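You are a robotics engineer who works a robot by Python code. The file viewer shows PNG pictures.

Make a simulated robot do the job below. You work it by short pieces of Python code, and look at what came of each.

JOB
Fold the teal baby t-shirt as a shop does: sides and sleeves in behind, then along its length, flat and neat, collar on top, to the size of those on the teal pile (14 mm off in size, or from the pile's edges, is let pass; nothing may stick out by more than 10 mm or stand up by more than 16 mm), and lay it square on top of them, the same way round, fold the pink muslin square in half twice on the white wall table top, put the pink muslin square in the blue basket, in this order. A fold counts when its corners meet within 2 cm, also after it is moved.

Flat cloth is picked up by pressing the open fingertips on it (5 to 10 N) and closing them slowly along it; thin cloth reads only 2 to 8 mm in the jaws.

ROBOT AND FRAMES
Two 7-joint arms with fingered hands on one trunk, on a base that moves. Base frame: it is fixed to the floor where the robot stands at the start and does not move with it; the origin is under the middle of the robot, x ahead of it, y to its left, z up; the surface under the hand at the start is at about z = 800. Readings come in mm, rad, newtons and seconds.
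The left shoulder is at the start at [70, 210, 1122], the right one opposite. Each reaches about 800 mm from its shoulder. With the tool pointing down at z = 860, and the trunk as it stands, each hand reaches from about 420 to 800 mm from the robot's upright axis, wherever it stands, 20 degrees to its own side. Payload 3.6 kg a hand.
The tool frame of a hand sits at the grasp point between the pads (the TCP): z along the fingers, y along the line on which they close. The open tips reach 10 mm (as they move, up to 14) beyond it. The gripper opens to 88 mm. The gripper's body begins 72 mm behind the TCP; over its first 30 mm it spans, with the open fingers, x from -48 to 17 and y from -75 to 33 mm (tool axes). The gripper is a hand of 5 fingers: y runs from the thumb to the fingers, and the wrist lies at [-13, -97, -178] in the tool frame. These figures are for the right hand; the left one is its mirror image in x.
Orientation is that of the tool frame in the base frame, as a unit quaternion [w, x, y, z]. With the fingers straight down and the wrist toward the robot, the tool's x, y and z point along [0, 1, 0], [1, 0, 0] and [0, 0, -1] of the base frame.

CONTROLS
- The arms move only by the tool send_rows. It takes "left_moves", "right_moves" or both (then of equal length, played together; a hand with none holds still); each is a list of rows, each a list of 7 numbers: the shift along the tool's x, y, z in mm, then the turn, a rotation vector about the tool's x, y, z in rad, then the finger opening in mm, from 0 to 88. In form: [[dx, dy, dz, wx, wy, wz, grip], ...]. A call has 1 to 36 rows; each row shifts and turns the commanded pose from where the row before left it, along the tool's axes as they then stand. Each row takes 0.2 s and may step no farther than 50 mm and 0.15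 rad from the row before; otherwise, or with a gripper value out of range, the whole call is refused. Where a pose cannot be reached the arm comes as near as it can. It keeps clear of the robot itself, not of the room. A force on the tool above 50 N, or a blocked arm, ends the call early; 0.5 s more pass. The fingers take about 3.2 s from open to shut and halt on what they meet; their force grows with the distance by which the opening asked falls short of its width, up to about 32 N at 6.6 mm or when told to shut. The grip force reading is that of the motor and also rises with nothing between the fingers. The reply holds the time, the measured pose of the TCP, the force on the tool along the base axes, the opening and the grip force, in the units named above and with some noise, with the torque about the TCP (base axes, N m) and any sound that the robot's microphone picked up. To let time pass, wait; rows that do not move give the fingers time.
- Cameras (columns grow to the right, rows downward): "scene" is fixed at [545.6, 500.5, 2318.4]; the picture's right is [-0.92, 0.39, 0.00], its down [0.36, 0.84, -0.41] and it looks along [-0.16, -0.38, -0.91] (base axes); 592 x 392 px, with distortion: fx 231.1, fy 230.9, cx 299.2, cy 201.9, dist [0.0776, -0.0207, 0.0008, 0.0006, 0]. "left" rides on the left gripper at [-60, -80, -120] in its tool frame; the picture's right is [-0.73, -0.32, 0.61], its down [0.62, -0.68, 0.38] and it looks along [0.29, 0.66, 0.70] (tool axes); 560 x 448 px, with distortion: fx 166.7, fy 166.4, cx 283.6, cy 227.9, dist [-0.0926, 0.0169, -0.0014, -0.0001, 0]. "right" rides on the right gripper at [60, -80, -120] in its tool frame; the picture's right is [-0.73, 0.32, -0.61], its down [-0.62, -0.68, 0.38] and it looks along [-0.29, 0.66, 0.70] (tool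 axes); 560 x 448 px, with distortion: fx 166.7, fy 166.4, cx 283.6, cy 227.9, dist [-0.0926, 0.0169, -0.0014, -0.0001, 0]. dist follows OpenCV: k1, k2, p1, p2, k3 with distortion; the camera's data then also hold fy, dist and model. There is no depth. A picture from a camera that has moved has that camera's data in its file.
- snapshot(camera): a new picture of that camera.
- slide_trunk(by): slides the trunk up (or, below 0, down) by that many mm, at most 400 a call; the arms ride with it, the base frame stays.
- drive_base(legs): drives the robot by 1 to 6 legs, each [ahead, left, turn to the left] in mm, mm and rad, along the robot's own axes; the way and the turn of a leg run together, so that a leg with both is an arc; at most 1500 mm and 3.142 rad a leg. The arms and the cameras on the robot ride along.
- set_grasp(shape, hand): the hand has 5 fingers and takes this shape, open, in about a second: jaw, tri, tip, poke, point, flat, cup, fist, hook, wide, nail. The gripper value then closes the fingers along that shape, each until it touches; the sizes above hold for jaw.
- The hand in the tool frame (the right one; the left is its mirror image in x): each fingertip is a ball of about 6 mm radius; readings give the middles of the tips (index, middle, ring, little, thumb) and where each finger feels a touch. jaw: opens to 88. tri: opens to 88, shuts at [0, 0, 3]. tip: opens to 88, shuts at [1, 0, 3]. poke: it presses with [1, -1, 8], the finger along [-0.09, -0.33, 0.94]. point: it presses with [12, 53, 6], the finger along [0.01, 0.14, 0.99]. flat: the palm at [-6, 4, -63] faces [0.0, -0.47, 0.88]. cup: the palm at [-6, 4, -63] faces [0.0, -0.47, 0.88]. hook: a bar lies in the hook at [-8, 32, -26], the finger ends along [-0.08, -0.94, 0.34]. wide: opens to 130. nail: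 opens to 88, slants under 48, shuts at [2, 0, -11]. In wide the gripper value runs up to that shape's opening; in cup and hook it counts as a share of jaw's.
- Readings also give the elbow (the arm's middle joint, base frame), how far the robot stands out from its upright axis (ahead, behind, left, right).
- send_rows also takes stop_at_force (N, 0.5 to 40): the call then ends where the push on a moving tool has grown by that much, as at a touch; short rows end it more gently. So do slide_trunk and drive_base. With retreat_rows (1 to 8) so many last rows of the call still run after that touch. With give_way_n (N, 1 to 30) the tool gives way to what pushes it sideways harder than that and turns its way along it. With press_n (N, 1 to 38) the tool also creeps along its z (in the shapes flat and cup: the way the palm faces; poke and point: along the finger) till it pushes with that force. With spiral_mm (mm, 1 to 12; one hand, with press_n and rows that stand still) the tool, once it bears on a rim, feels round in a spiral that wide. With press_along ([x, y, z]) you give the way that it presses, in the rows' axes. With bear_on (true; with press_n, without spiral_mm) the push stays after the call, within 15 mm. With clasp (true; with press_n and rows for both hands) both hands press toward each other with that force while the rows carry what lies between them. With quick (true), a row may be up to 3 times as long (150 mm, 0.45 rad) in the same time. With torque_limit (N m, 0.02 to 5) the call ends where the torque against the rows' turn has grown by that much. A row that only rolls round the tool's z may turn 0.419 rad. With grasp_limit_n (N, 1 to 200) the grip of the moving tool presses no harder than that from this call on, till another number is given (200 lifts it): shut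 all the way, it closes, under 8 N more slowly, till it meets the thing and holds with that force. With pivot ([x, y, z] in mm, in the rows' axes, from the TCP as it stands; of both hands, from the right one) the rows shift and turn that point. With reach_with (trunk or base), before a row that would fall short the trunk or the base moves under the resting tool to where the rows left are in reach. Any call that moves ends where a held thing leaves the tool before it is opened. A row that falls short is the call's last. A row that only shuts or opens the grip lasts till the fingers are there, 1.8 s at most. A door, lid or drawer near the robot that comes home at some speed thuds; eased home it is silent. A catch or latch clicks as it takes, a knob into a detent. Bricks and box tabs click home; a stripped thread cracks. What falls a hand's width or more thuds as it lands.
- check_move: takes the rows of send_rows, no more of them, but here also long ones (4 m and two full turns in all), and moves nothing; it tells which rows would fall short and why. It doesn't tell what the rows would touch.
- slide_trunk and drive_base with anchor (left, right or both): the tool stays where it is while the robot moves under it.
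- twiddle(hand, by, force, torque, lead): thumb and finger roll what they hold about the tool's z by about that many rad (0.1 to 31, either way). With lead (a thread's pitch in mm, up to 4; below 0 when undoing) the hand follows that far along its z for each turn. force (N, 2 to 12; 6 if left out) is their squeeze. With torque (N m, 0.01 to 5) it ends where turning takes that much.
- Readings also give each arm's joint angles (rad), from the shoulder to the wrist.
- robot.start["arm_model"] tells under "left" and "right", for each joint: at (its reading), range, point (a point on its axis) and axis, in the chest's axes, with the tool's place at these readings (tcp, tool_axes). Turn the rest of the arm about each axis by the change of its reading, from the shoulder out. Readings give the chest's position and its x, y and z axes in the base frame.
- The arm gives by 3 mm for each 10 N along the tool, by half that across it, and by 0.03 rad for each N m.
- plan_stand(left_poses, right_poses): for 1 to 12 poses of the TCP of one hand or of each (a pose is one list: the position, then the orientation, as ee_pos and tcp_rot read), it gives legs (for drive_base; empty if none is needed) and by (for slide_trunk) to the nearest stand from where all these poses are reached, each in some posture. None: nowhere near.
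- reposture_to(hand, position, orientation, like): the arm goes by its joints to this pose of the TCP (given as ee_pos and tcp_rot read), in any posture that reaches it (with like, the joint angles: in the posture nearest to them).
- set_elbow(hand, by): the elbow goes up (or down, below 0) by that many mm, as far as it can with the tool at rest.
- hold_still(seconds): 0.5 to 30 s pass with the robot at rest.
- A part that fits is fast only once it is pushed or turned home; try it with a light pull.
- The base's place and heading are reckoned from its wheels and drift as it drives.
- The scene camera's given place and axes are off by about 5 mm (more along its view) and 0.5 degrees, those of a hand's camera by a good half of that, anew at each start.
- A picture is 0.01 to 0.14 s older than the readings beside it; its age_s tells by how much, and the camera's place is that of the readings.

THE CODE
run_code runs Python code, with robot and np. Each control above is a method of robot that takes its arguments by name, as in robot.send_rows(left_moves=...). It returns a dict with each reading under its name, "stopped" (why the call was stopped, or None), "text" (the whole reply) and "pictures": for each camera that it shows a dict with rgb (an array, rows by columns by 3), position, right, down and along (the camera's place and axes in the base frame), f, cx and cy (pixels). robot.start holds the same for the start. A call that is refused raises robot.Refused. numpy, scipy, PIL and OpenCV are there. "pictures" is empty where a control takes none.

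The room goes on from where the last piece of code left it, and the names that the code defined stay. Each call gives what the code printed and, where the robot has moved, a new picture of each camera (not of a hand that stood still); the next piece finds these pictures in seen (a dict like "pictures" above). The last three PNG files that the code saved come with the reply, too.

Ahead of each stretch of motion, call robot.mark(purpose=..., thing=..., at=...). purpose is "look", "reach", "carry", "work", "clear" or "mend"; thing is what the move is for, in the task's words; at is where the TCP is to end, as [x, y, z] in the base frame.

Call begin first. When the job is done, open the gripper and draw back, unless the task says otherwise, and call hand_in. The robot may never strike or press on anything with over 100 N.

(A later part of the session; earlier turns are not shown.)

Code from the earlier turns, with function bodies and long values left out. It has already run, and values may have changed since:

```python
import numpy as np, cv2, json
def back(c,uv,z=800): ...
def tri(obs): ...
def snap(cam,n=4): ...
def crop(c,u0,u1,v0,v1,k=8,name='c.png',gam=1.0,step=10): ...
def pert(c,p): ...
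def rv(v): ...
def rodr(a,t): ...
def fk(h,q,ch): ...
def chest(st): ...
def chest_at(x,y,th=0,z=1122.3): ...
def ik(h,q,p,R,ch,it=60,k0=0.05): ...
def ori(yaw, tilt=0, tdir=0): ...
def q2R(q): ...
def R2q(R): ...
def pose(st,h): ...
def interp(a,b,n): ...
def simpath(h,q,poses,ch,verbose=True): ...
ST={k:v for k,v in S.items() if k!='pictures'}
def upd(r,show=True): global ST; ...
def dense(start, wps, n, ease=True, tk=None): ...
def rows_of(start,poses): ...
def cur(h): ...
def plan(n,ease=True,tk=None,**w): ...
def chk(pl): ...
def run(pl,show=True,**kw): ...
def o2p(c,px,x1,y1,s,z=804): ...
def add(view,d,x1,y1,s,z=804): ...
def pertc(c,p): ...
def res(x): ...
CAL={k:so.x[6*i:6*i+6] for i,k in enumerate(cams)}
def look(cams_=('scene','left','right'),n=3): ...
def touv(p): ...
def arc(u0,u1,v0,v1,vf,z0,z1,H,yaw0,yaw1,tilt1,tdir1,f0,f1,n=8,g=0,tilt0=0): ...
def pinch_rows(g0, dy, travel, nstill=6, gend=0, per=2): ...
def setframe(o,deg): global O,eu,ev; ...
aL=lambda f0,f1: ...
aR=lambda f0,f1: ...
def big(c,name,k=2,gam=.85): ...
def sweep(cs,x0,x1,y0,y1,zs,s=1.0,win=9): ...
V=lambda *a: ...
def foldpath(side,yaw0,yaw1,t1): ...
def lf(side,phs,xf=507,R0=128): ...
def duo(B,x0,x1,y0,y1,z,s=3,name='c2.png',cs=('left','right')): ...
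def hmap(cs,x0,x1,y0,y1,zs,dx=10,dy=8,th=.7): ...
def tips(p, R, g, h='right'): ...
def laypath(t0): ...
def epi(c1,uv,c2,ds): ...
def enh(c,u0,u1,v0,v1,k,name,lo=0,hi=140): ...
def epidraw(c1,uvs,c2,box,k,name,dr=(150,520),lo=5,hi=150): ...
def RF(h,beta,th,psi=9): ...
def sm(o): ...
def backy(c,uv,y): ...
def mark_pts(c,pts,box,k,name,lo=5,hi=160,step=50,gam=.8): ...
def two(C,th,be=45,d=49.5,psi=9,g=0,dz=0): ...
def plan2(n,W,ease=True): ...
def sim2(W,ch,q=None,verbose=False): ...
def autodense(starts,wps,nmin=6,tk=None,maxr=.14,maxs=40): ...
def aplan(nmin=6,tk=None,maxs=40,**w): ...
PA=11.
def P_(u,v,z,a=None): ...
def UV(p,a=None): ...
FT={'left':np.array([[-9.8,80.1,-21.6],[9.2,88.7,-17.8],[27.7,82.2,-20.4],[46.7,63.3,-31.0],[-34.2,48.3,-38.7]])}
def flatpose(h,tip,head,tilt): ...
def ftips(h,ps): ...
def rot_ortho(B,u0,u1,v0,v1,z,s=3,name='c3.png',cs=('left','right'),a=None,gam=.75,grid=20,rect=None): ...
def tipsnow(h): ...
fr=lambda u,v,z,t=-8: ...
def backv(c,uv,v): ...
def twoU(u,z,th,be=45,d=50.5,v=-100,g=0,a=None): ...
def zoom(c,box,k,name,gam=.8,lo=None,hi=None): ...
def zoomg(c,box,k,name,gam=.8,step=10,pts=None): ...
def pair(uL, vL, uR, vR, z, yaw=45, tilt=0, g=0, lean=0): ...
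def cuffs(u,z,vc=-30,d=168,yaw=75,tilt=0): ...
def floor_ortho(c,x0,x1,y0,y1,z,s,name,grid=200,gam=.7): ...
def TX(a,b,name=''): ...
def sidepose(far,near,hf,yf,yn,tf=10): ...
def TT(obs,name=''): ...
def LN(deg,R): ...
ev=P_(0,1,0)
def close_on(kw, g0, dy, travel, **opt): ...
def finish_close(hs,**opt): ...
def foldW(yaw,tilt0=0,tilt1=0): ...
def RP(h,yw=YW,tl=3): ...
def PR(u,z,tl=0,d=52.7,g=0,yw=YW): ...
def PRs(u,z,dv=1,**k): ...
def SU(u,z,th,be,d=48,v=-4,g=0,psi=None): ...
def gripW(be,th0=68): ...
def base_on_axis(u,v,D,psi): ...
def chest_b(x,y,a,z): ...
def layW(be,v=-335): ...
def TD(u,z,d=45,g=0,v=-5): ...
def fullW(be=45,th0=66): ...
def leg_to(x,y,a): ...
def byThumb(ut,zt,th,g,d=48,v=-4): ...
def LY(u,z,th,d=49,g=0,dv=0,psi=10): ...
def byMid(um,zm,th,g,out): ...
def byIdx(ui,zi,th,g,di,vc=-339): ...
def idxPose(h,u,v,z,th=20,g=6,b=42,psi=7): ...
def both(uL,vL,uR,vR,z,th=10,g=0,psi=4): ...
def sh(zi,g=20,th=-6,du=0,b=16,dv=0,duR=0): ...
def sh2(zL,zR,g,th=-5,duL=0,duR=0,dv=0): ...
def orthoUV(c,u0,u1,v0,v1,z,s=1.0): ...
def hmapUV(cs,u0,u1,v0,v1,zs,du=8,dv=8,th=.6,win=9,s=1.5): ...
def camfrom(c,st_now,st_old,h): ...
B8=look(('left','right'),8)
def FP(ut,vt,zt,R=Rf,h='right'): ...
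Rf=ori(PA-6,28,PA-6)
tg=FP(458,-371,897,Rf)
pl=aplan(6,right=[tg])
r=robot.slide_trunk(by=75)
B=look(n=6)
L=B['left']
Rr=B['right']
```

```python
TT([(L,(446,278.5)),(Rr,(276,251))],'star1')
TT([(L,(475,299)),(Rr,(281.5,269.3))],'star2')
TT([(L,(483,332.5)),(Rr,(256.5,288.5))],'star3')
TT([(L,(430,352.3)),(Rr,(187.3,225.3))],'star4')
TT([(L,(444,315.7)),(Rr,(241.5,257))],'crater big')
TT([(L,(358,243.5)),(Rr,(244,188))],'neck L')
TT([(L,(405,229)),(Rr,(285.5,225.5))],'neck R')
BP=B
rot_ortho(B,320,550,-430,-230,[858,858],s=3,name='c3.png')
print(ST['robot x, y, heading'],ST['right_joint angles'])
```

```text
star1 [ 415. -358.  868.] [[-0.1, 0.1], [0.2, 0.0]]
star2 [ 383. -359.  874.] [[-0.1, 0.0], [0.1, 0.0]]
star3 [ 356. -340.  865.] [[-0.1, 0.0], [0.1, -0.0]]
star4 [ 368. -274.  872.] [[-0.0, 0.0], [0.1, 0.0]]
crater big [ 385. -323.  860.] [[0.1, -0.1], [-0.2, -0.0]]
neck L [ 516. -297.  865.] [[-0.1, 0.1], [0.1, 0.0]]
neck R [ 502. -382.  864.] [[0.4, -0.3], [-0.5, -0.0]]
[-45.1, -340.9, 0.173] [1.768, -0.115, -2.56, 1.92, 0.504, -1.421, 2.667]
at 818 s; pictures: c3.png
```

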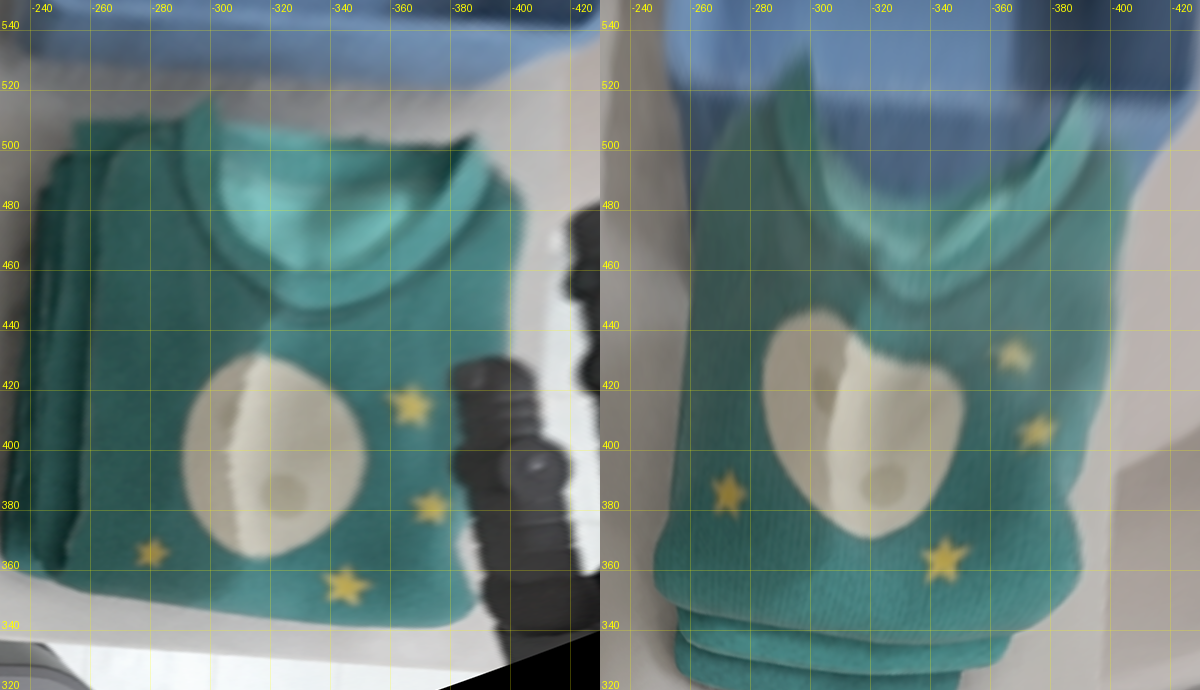

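```python
for hd in (55,70,85):
    Rc=ori(PA-6+hd,28,PA-6+hd)
    a=np.radians(hd-6)
    ut,vt=378+62*np.cos(a),-320+62*np.sin(a)
    hov=FP(ut,vt,905,Rc); dn=FP(ut,vt,853,Rc)
    pl=aplan(8,right=[hov]); pl['right']+=dense(hov,[dn],3,False,None)
    print(hd,len(pl['right']),np.round(UV(dn[0]+FT['right']@Rc.T)).tolist(),'palm',np.round(UV(dn[0]+Rc@V(-6,4,-63))),'cam',np.round(UV(dn[0]+Rc@V(60,-80,-120))))
    chk(pl)
    o=simpath('right',np.array(ST['right_joint angles']),[hov[:2],dn[:2]],chest(ST))
```

```text
55 15 [[398.0, -268.0, 852.0], [419.0, -273.0, 853.0], [428.0, -291.0, 852.0], [428.0, -319.0, 853.0], [356.0, -279.0, 852.0]] palm [ 353. -344.  853.] cam [ 237. -376.  864.]
right_moves max step 17.3 rot 0.136
every row is in reach
right fingertips at the last pose, as now bent (base frame): [[443.0, -186.0, 852.0], [464.0, -188.0, 852.0], [475.0, -204.0, 853.0], [481.0, -232.0, 852.0], [402.0, -208.0, 854.0]]
right [ 420. -244.  848.] err 16.4 q [1.12, 0.64, -1.87, 1.85, -0.4, -0.47, 1.63] marg 0.66 elbow [ 320. -657. 1090.]
right [ 420. -244.  796.] err 0.0 q [0.89, 0.6, -1.71, 1.69, -0.52, -0.37, 1.58] marg 0.82 elbow [ 292. -652. 1040.]
70 19 [[384.0, -264.0, 852.0], [405.0, -264.0, 853.0], [419.0, -279.0, 852.0], [426.0, -306.0, 853.0], [346.0, -286.0, 852.0]] palm [ 360. -349.  853.] cam [ 257. -411.  864.]
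right_moves max step 17.3 rot 0.132
every row is in reach
right fingertips at the last pose, as now bent (base frame): [[428.0, -185.0, 852.0], [449.0, -181.0, 852.0], [464.0, -194.0, 853.0], [477.0, -219.0, 852.0], [394.0, -217.0, 854.0]]
right [ 421. -247.  848.] err 15.5 q [1.12, 0.67, -1.81, 1.73, -0.4, -0.08, 1.53] marg 0.75 elbow [ 318. -664. 1093.]
right [ 421. -247.  796.] err 0.0 q [0.9, 0.61, -1.66, 1.57, -0.48, 0.02, 1.44] marg 0.91 elbow [ 295. -654. 1046.]
85 22 [[369.0, -265.0, 852.0], [390.0, -259.0, 853.0], [407.0, -270.0, 852.0], [421.0, -294.0, 853.0], [339.0, -296.0, 852.0]] palm [ 368. -353.  853.] cam [ 284. -439.  864.]
right_moves max step 17.3 rot 0.136
every row is in reach
right fingertips at the last pose, as now bent (base frame): [[413.0, -188.0, 852.0], [432.0, -179.0, 852.0], [450.0, -188.0, 853.0], [469.0, -209.0, 852.0], [389.0, -228.0, 854.0]]
right [ 423. -250.  848.] err 13.3 q [1.11, 0.63, -1.74, 1.56, -0.49, 0.31, 1.51] marg 0.82 elbow [ 322. -654. 1091.]
right [ 423. -250.  796.] err 0.0 q [0.94, 0.57, -1.63, 1.39, -0.52, 0.39, 1.4] marg 0.93 elbow [ 305. -639. 1050.]
at 818 s; pictures: scene
```

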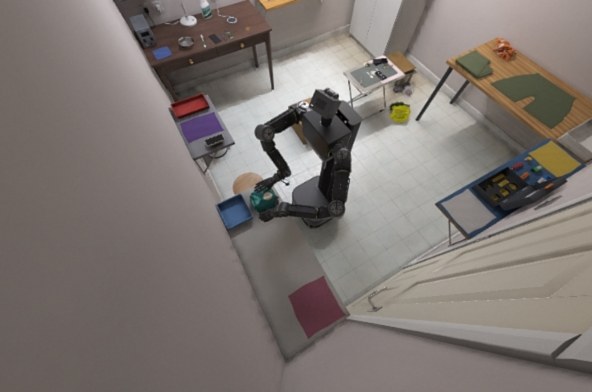

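```python
hd=78; Rc=ori(PA-6+hd,28,PA-6+hd); a=np.radians(hd-6)
ut,vt=382+62*np.cos(a),-320+62*np.sin(a)
hov=FP(ut,vt,900,Rc); dn=FP(ut,vt,868,Rc)
pl=aplan(8,right=[hov]); pl['right']+=dense(hov,[dn],4,True,None)
print(np.round(UV(dn[0]+FT['right']@Rc.T)).tolist(),'palm',np.round(UV(dn[0]+Rc@V(-6,4,-63))))
kw={'right_moves':rows_of(cur('right'),pl['right'])}; t=robot.check_move(**kw)['text']; print(t[:200])
assert 'every row is in reach' in t
robot.mark(purpose='work',thing='teal baby t-shirt, pat the fold flat',at=(dn[0]-V(0,0,14)).round().tolist())
r=run(pl)
r=robot.send_rows(right_moves=[[0,0,0,0,0,0,88]]*10,press_n=8); upd(r)
print(tipsnow('right'),ST['right_mean force'],r.get('right_touch'))
B=look(); L=B['left']; Rr=B['right']
zoomg(L,(320,195,560,400),5,'c1.png')
```

```text
[[380.0, -264.0, 867.0], [401.0, -261.0, 868.0], [417.0, -273.0, 867.0], [428.0, -300.0, 868.0], [346.0, -291.0, 867.0]] palm [ 368. -351.  868.]
every row is in reach
right fingertips at the last pose, as now bent (base frame): [[424.0, -186.0, 867.0], [444.0, -179.0, 867.0], [461.0, -190.0, 868.0], [477.0, -213.0, 867.0], [395.0, -222.0, 869.
t 823.1 stopped None
  left [515.6, -83.1, 957.0] F [1.2, -0.8, -0.8] open 23.5 ff 0.0 elbow [145.0, 132.0, 1152.0]
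  right [425.4, -248.8, 810.8] F [0.0, 0.6, 1.8] open 0.0 ff 0.0 elbow [273.0, -655.0, 1023.0]
  err right [-0.5 -0.8  0.2] deg 0.2
t 825.9 stopped None
  left [515.5, -83.1, 957.0] F [1.1, -1.0, -0.9] open 23.5 ff 0.1 elbow [145.0, 132.0, 1151.0]
  right [425.5, -249.5, 801.5] F [0.0, 1.0, 4.1] open 0.0 ff 0.0 elbow [268.0, -651.0, 1016.0]
[[379.6, -264.8, 858.4], [401.4, -261.0, 858.8], [415.1, -274.2, 858.3], [426.6, -300.8, 858.3], [345.3, -292.9, 860.0]] [0.39, 0.9, 2.62] None
at 827 s; pictures: scene, right, c1.png
```

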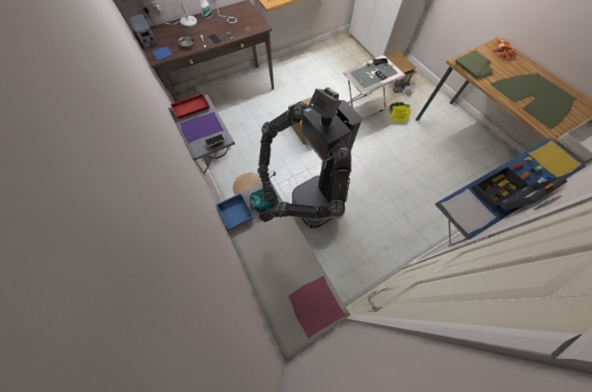

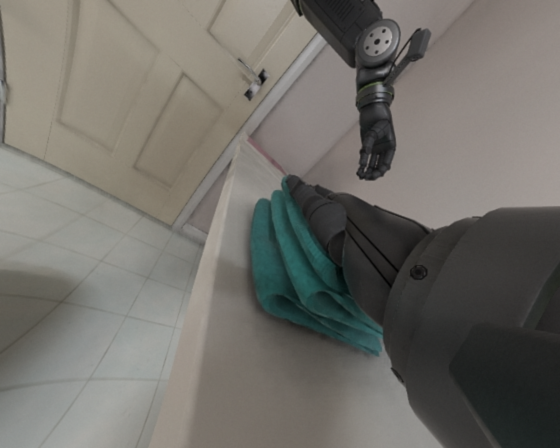

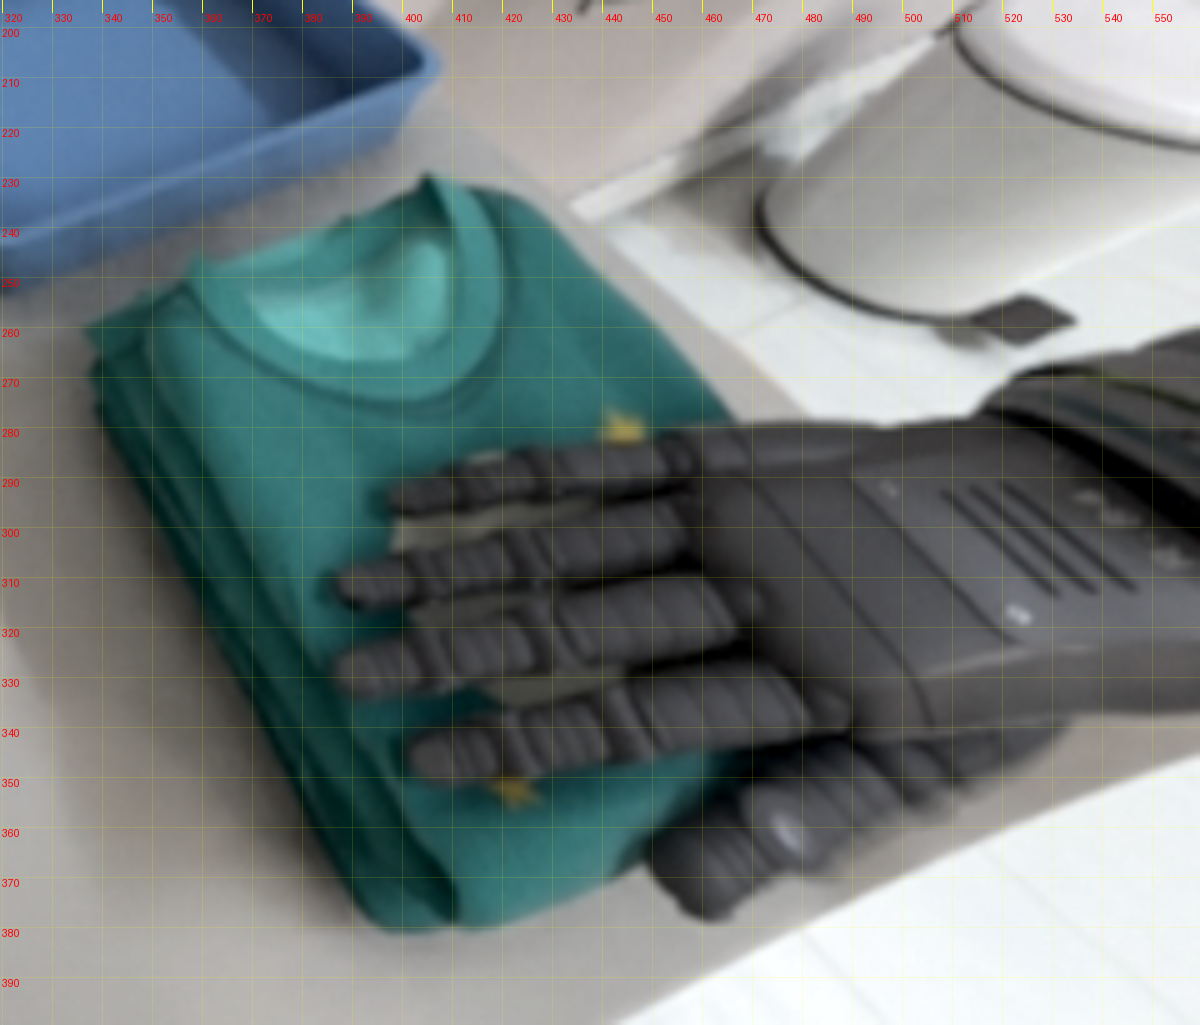

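```python
r=robot.send_rows(right_moves=[[0,0,0,0,0,0,88]]*6,press_n=8); upd(r)
print(tipsnow('right'))
p,R,_=cur('right')
pl=plan(9,right=[(p+V(0,0,30),R,88),(p+V(0,0,85)-ev*25,R,88)])
robot.mark(purpose='clear',thing='teal baby t-shirt',at=pl['right'][-1][0].round().tolist())
r=run(pl)
B=look(n=8); L=B['left']; Rr=B['right']
big(Rr,'c2.png'); zoomg(L,(320,195,560,400),5,'c1.png')
hmapUV([L,Rr],340,520,-410,-250,np.arange(842,890,.5),du=8,th=.55)
```

```text
t 830.0 stopped None
  left [515.3, -83.4, 957.2] F [1.1, -0.9, -1.0] open 23.5 ff 0.1 elbow [145.0, 132.0, 1151.0]
  right [425.7, -249.0, 799.6] F [-0.3, -0.8, 7.3] open 0.0 ff 0.2 elbow [266.0, -650.0, 1013.0]
[[380.0, -263.4, 854.6], [401.3, -260.9, 858.3], [415.0, -275.2, 857.7], [427.4, -299.7, 856.5], [345.1, -292.8, 856.6]]
t 832.9 stopped None
  left [515.7, -83.3, 957.0] F [1.3, -0.8, -1.0] open 23.5 ff 0.1 elbow [145.0, 132.0, 1152.0]
  right [431.1, -273.0, 881.9] F [-0.3, 0.6, 0.5] open 0.0 ff 0.1 elbow [290.0, -692.0, 1075.0]
  err right [ 0.6  0.5 -2.7] deg 0.4
    -252 -260 -268 -276 -284 -292 -300 -308 -316 -324 -332 -340 -348 -356 -364 -372 -380 -388 -396 -404
518   76   76   76   75   75   76    .    .   43   43   43   69   68   65   86   86   65   67    .    .
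510   57    .    .    .    .    .    .    .   67   67   44   45   63   64   64   85   85    .    .   60
502    .    .    .    .    .    .    .    .   67   67    .   64   63   64   63    .    .    .    .    .
494   88   88    .    .    .    .    .   71   67   66    .    .   63   63    .    .   57   89    .    .
486    .    .    .    .   65   65   73    .   52   50    .   68   57    .   65   57   57    .    .    .
478   55   50    .    .   64   64   62   62   56    .   51   47   75   57   65   65   64    .    .    .
470   56   61    .    .   64   63   62   62   61   59    .    .    .   58   58   64   64   64   78   78
462   56   61    .    .   63   62   62   62   61   60   60   61   57   58   63   63   64    .    .   78
454   61   60   70   70    .   62   62   62   60   60   60   60   61   62   63   63   77   77   62    .
446   60   60    .   70    .    .   63   63   60   60   60   60   61   62   62   63   87   87    .    .
438   59   59    .   71    .   62   61   61   60   59   60   60   61    .    .    .   87   87    .    .
430   59    .    .    .   64   62   61   60   59   59   59   61    .    .    .    .    .    .    .    .
422   87   53    .   64   64   63   61   60   59   59   61   63    .    .    .    .    .    .    .    .
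414   54   53   53   65   64   44   61   60   60   61   63   65   65   66    .    .    .    .    .    .
406    .    .    .   65   65   64   61   60   60   61   61   50    .   66    .    .    .    .    .    .
398   79    .    .   65   65   65   61   89    .    .   61   61    .    .    .    .   50    .    .    .
390    .    .    .   66   66   65   66   63   64    .    .    .    .    .    .    .   50   57    .   42
382    .    .    .   66   66   66   66   64    .   67   67   67    .   89   89    .    .    .    .    .
374   74    .   66   66   66   66   66   65   66   67   67   67    .   89   89    .    .    .    .    .
366    .    .   66   66   66   66   66   65   65    .   67   67    .    .    .    .    .    .    .    .
358    .    .   50   66    .   66   65   65   65   66   66   65    .    .   84    .    .    .    .    .
350   52   51   51   42    .    .    .    .    .    .   75   64    .    .    .    .    .    .   51   45
342   51   51   51   43    .    .    .    .    .    .   51   51    .    .    .    .    .   58    .    .
at 833 s; pictures: scene, right, c2.png, c1.png
```

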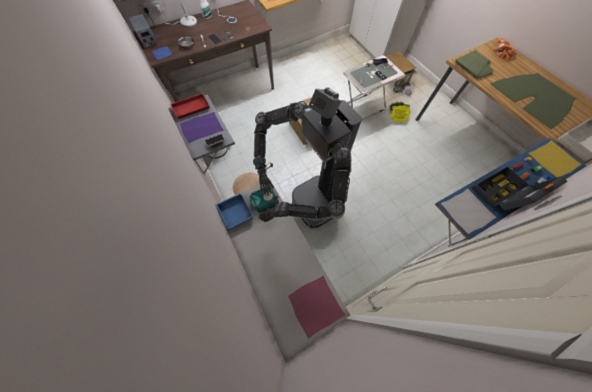

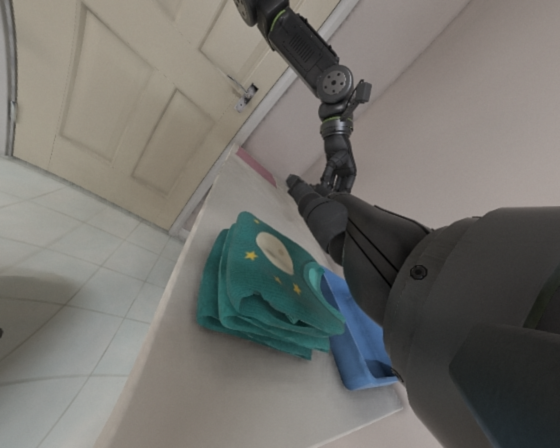

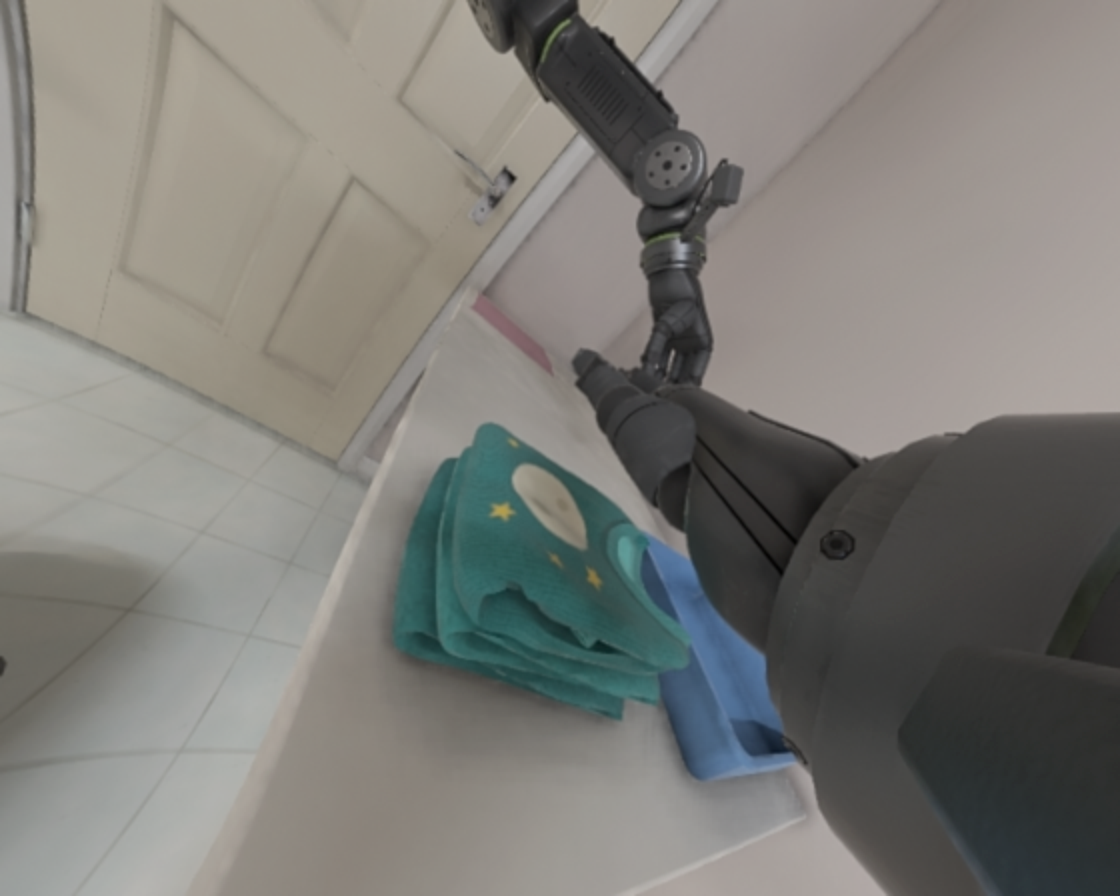

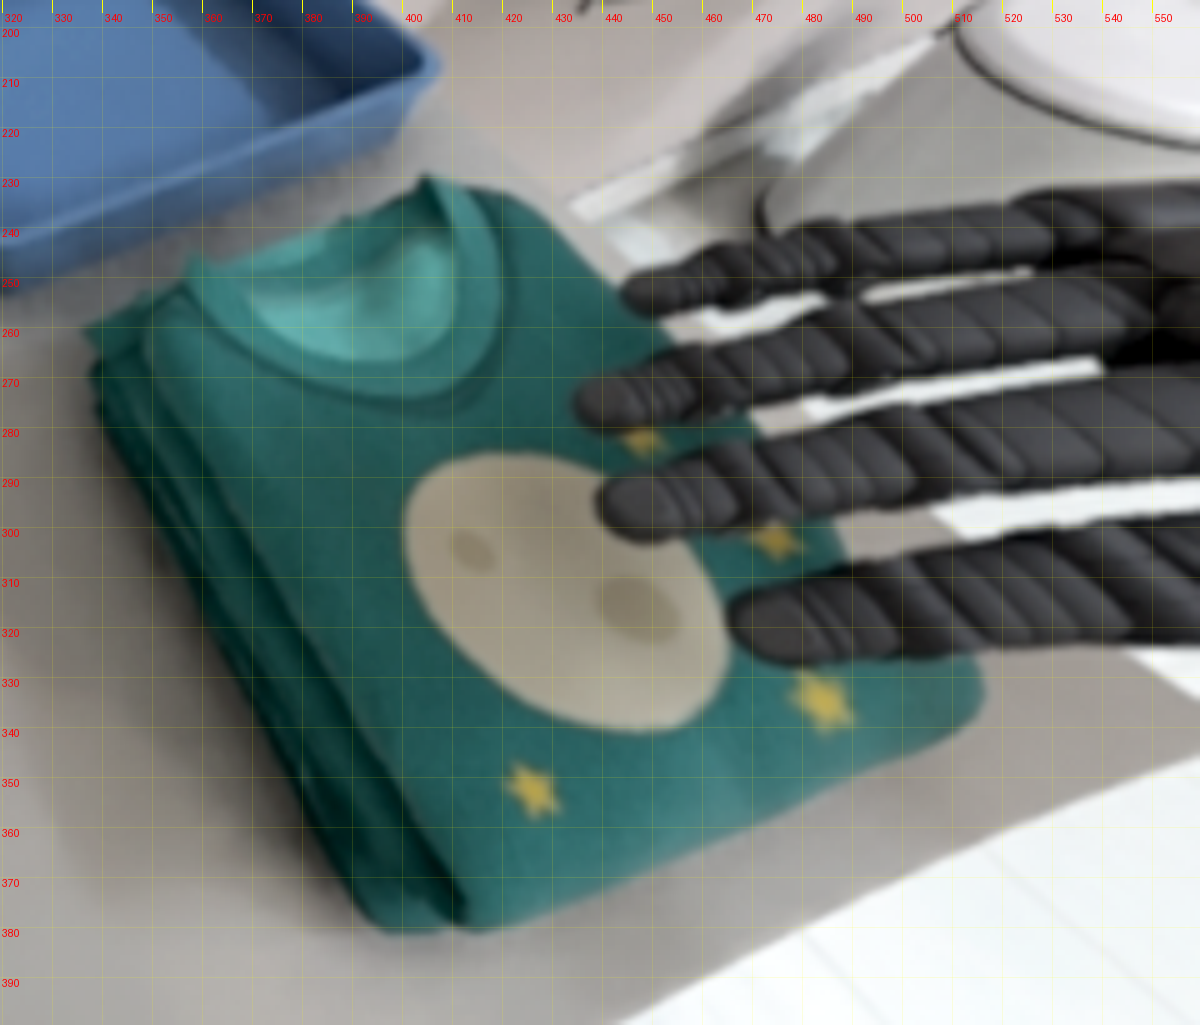

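```python
zoomg(Rr,(185,200,365,375),6,'c2.png')
TT([(L,(474.5,302.5)),(Rr,(277.5,279.5))],'star2')
TT([(L,(484,334.5)),(Rr,(251,255.5))],'star3')
TT([(L,(448.5,282.5)),(Rr,(297,289))],'star1')
TT([(L,(426,352.3)),(Rr,(256.5,221))],'star4')
BQ=B
rot_ortho({'a':Rr,'b':Rr,'c':Rr},320,540,-430,-350,[810,832,860],s=4,name='c3.png',cs=('a','b','c'))
```

```text
star2 [ 380. -361.  869.] [[-0.0, -0.2], [-0.2, -0.1]]
star3 [ 355. -340.  865.] [[0.0, 0.1], [0.0, 0.0]]
star1 [ 411. -361.  866.] [[0.0, -0.8], [-0.9, -0.4]]
star4 [ 369. -273.  867.] [[0.0, 0.1], [0.1, 0.0]]
at 833 s; pictures: c2.png, c3.png
```

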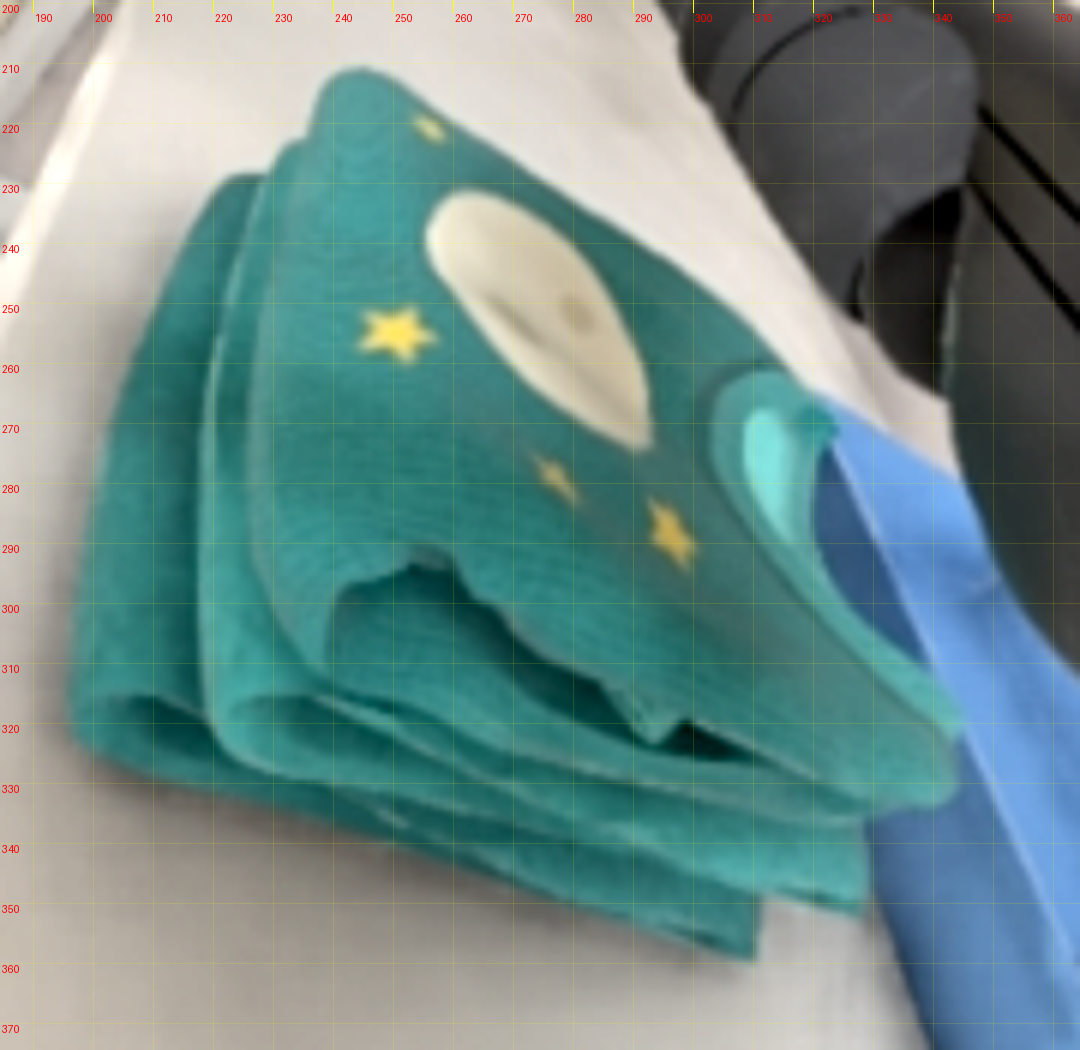

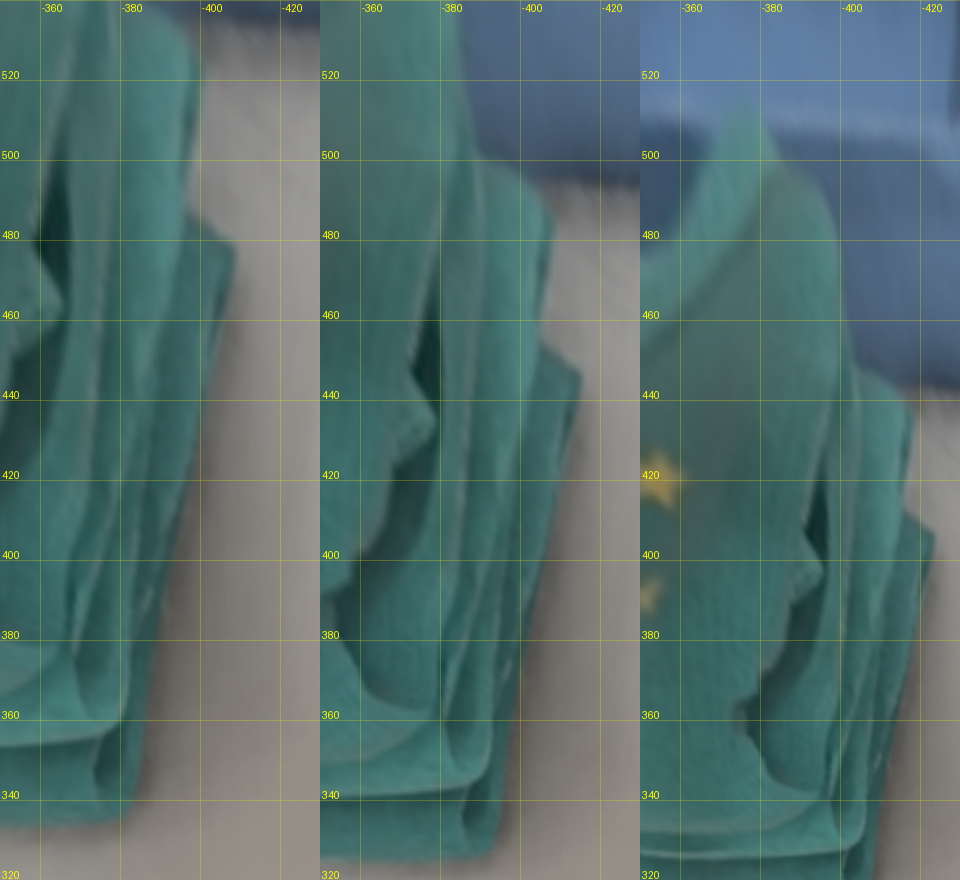

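```python
zoomg(B8['left'],(270,140,430,255),7,'c1.png'); zoomg(B8['right'],(185,145,345,290),7,'c2.png')
S=snap('scene',8); zoomg(S,(190,130,390,380),4,'c3.png')
```

```text
at 833 s; pictures: c1.png, c2.png, c3.png
```

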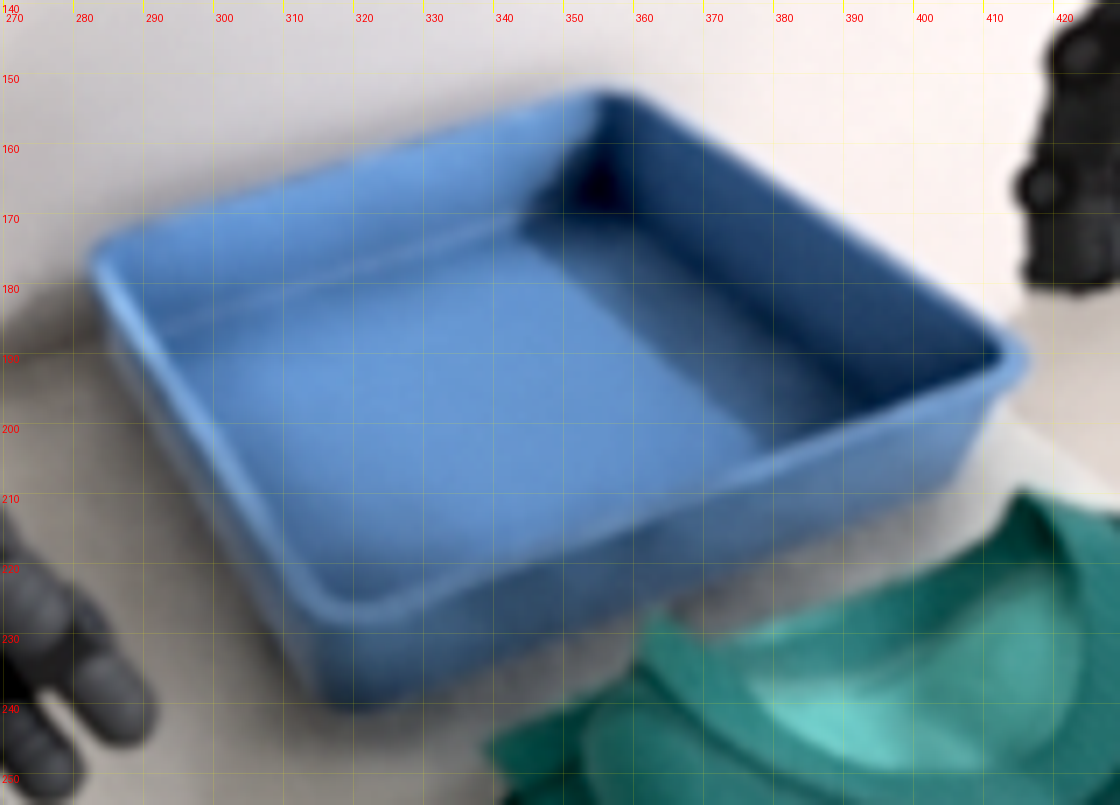

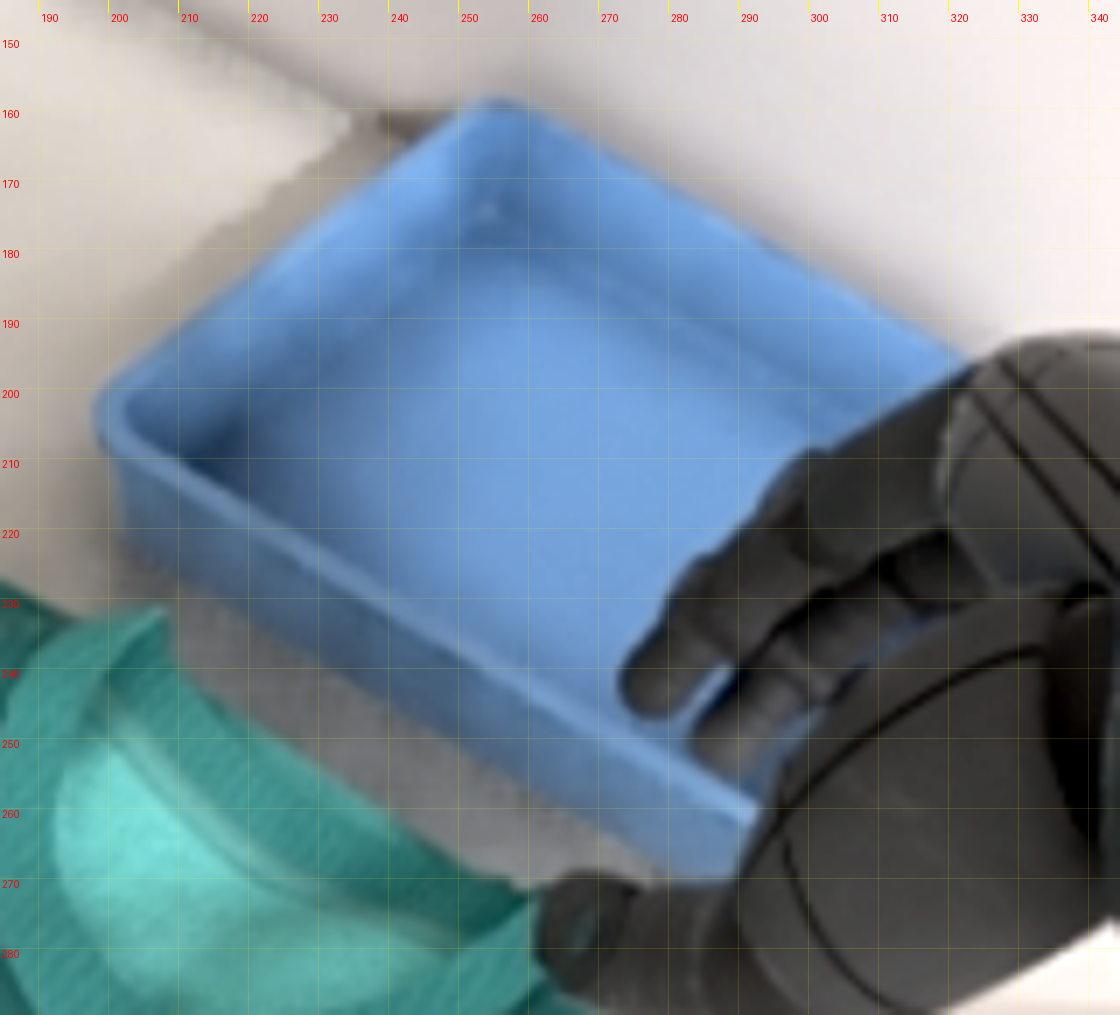

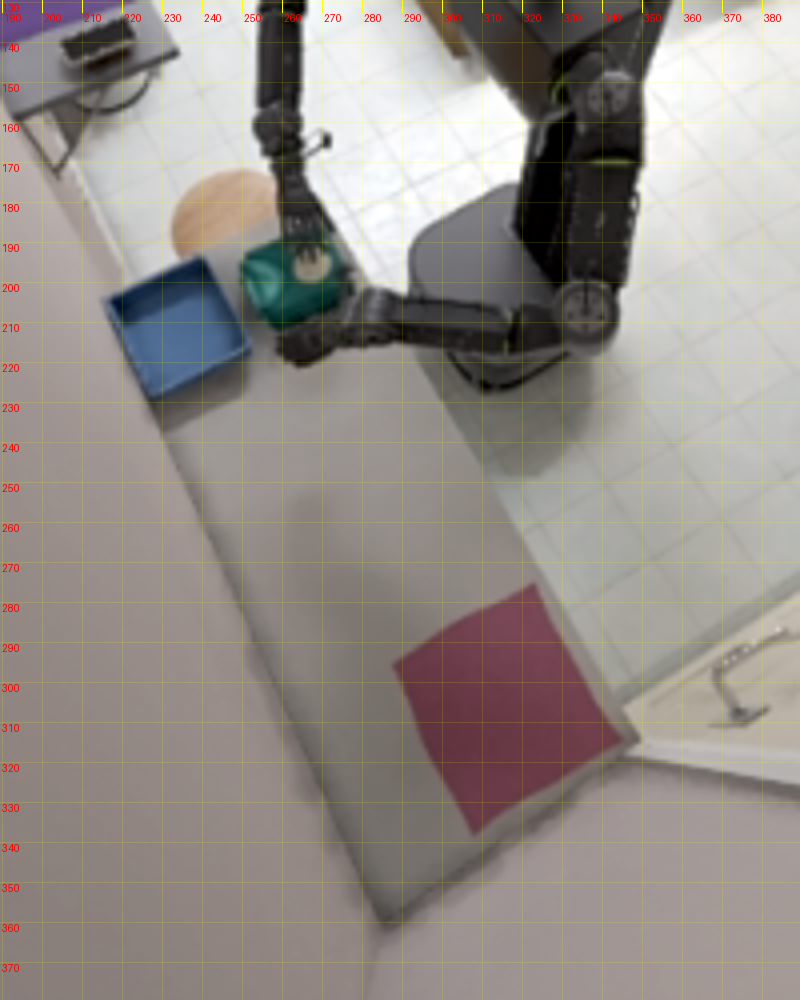

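```python
l,r_=B8['left'],B8['right']
TT([(l,(282,176)),(r_,(255,158.5))],'FL rim'); TT([(l,(318.5,228)),(r_,(198.5,204))],'NL rim')
for nm,uv in [('FL',(282,175)),('FR',(357,151.5)),('NR',(417,191)),('NL',(318,229.5))]: print(nm,np.round(UV(back(l,np.array(uv,float),843))))
for nm,uv in [('floor FR',(355,168)),('floor FL',(292,187.5))]: print(nm,np.round(UV(back(l,np.array(uv,float),803))))
print('floor FL',np.round(UV(back(r_,np.array((254,175),float),803))))
Sc=pertc(S,CAL['scene'])
rot_ortho({'a':l,'b':r_,'s':Sc},520,780,-480,-220,843,s=1.6,name='c1.png',cs=('a','b','s'))
MA=5.5
rot_ortho({'s':Sc},300,640,320,650,801,s=3,name='c2.png',cs=('s',),a=MA)
rot_ortho({'s':Sc,'r':B8['right']},200,800,-900,-300,450,s=1,name='c3.png',cs=('s','r'),a=0,grid=50)
```

```text
FL rim [ 734. -260.  844.] [[-0.1, -0.3], [-0.1, 0.3]]
NL rim [ 558. -252.  846.] [[-0.1, -0.3], [-0.1, 0.3]]
FL [[ 739. -262.  843.]]
FR [[ 726. -461.  843.]]
NR [[ 546. -449.  843.]]
NL [[ 557. -251.  843.]]
floor FR [[ 718. -455.  803.]]
floor FL [[ 734. -280.  803.]]
floor FL [[ 735. -267.  803.]]
at 833 s; pictures: c1.png, c2.png, c3.png
```

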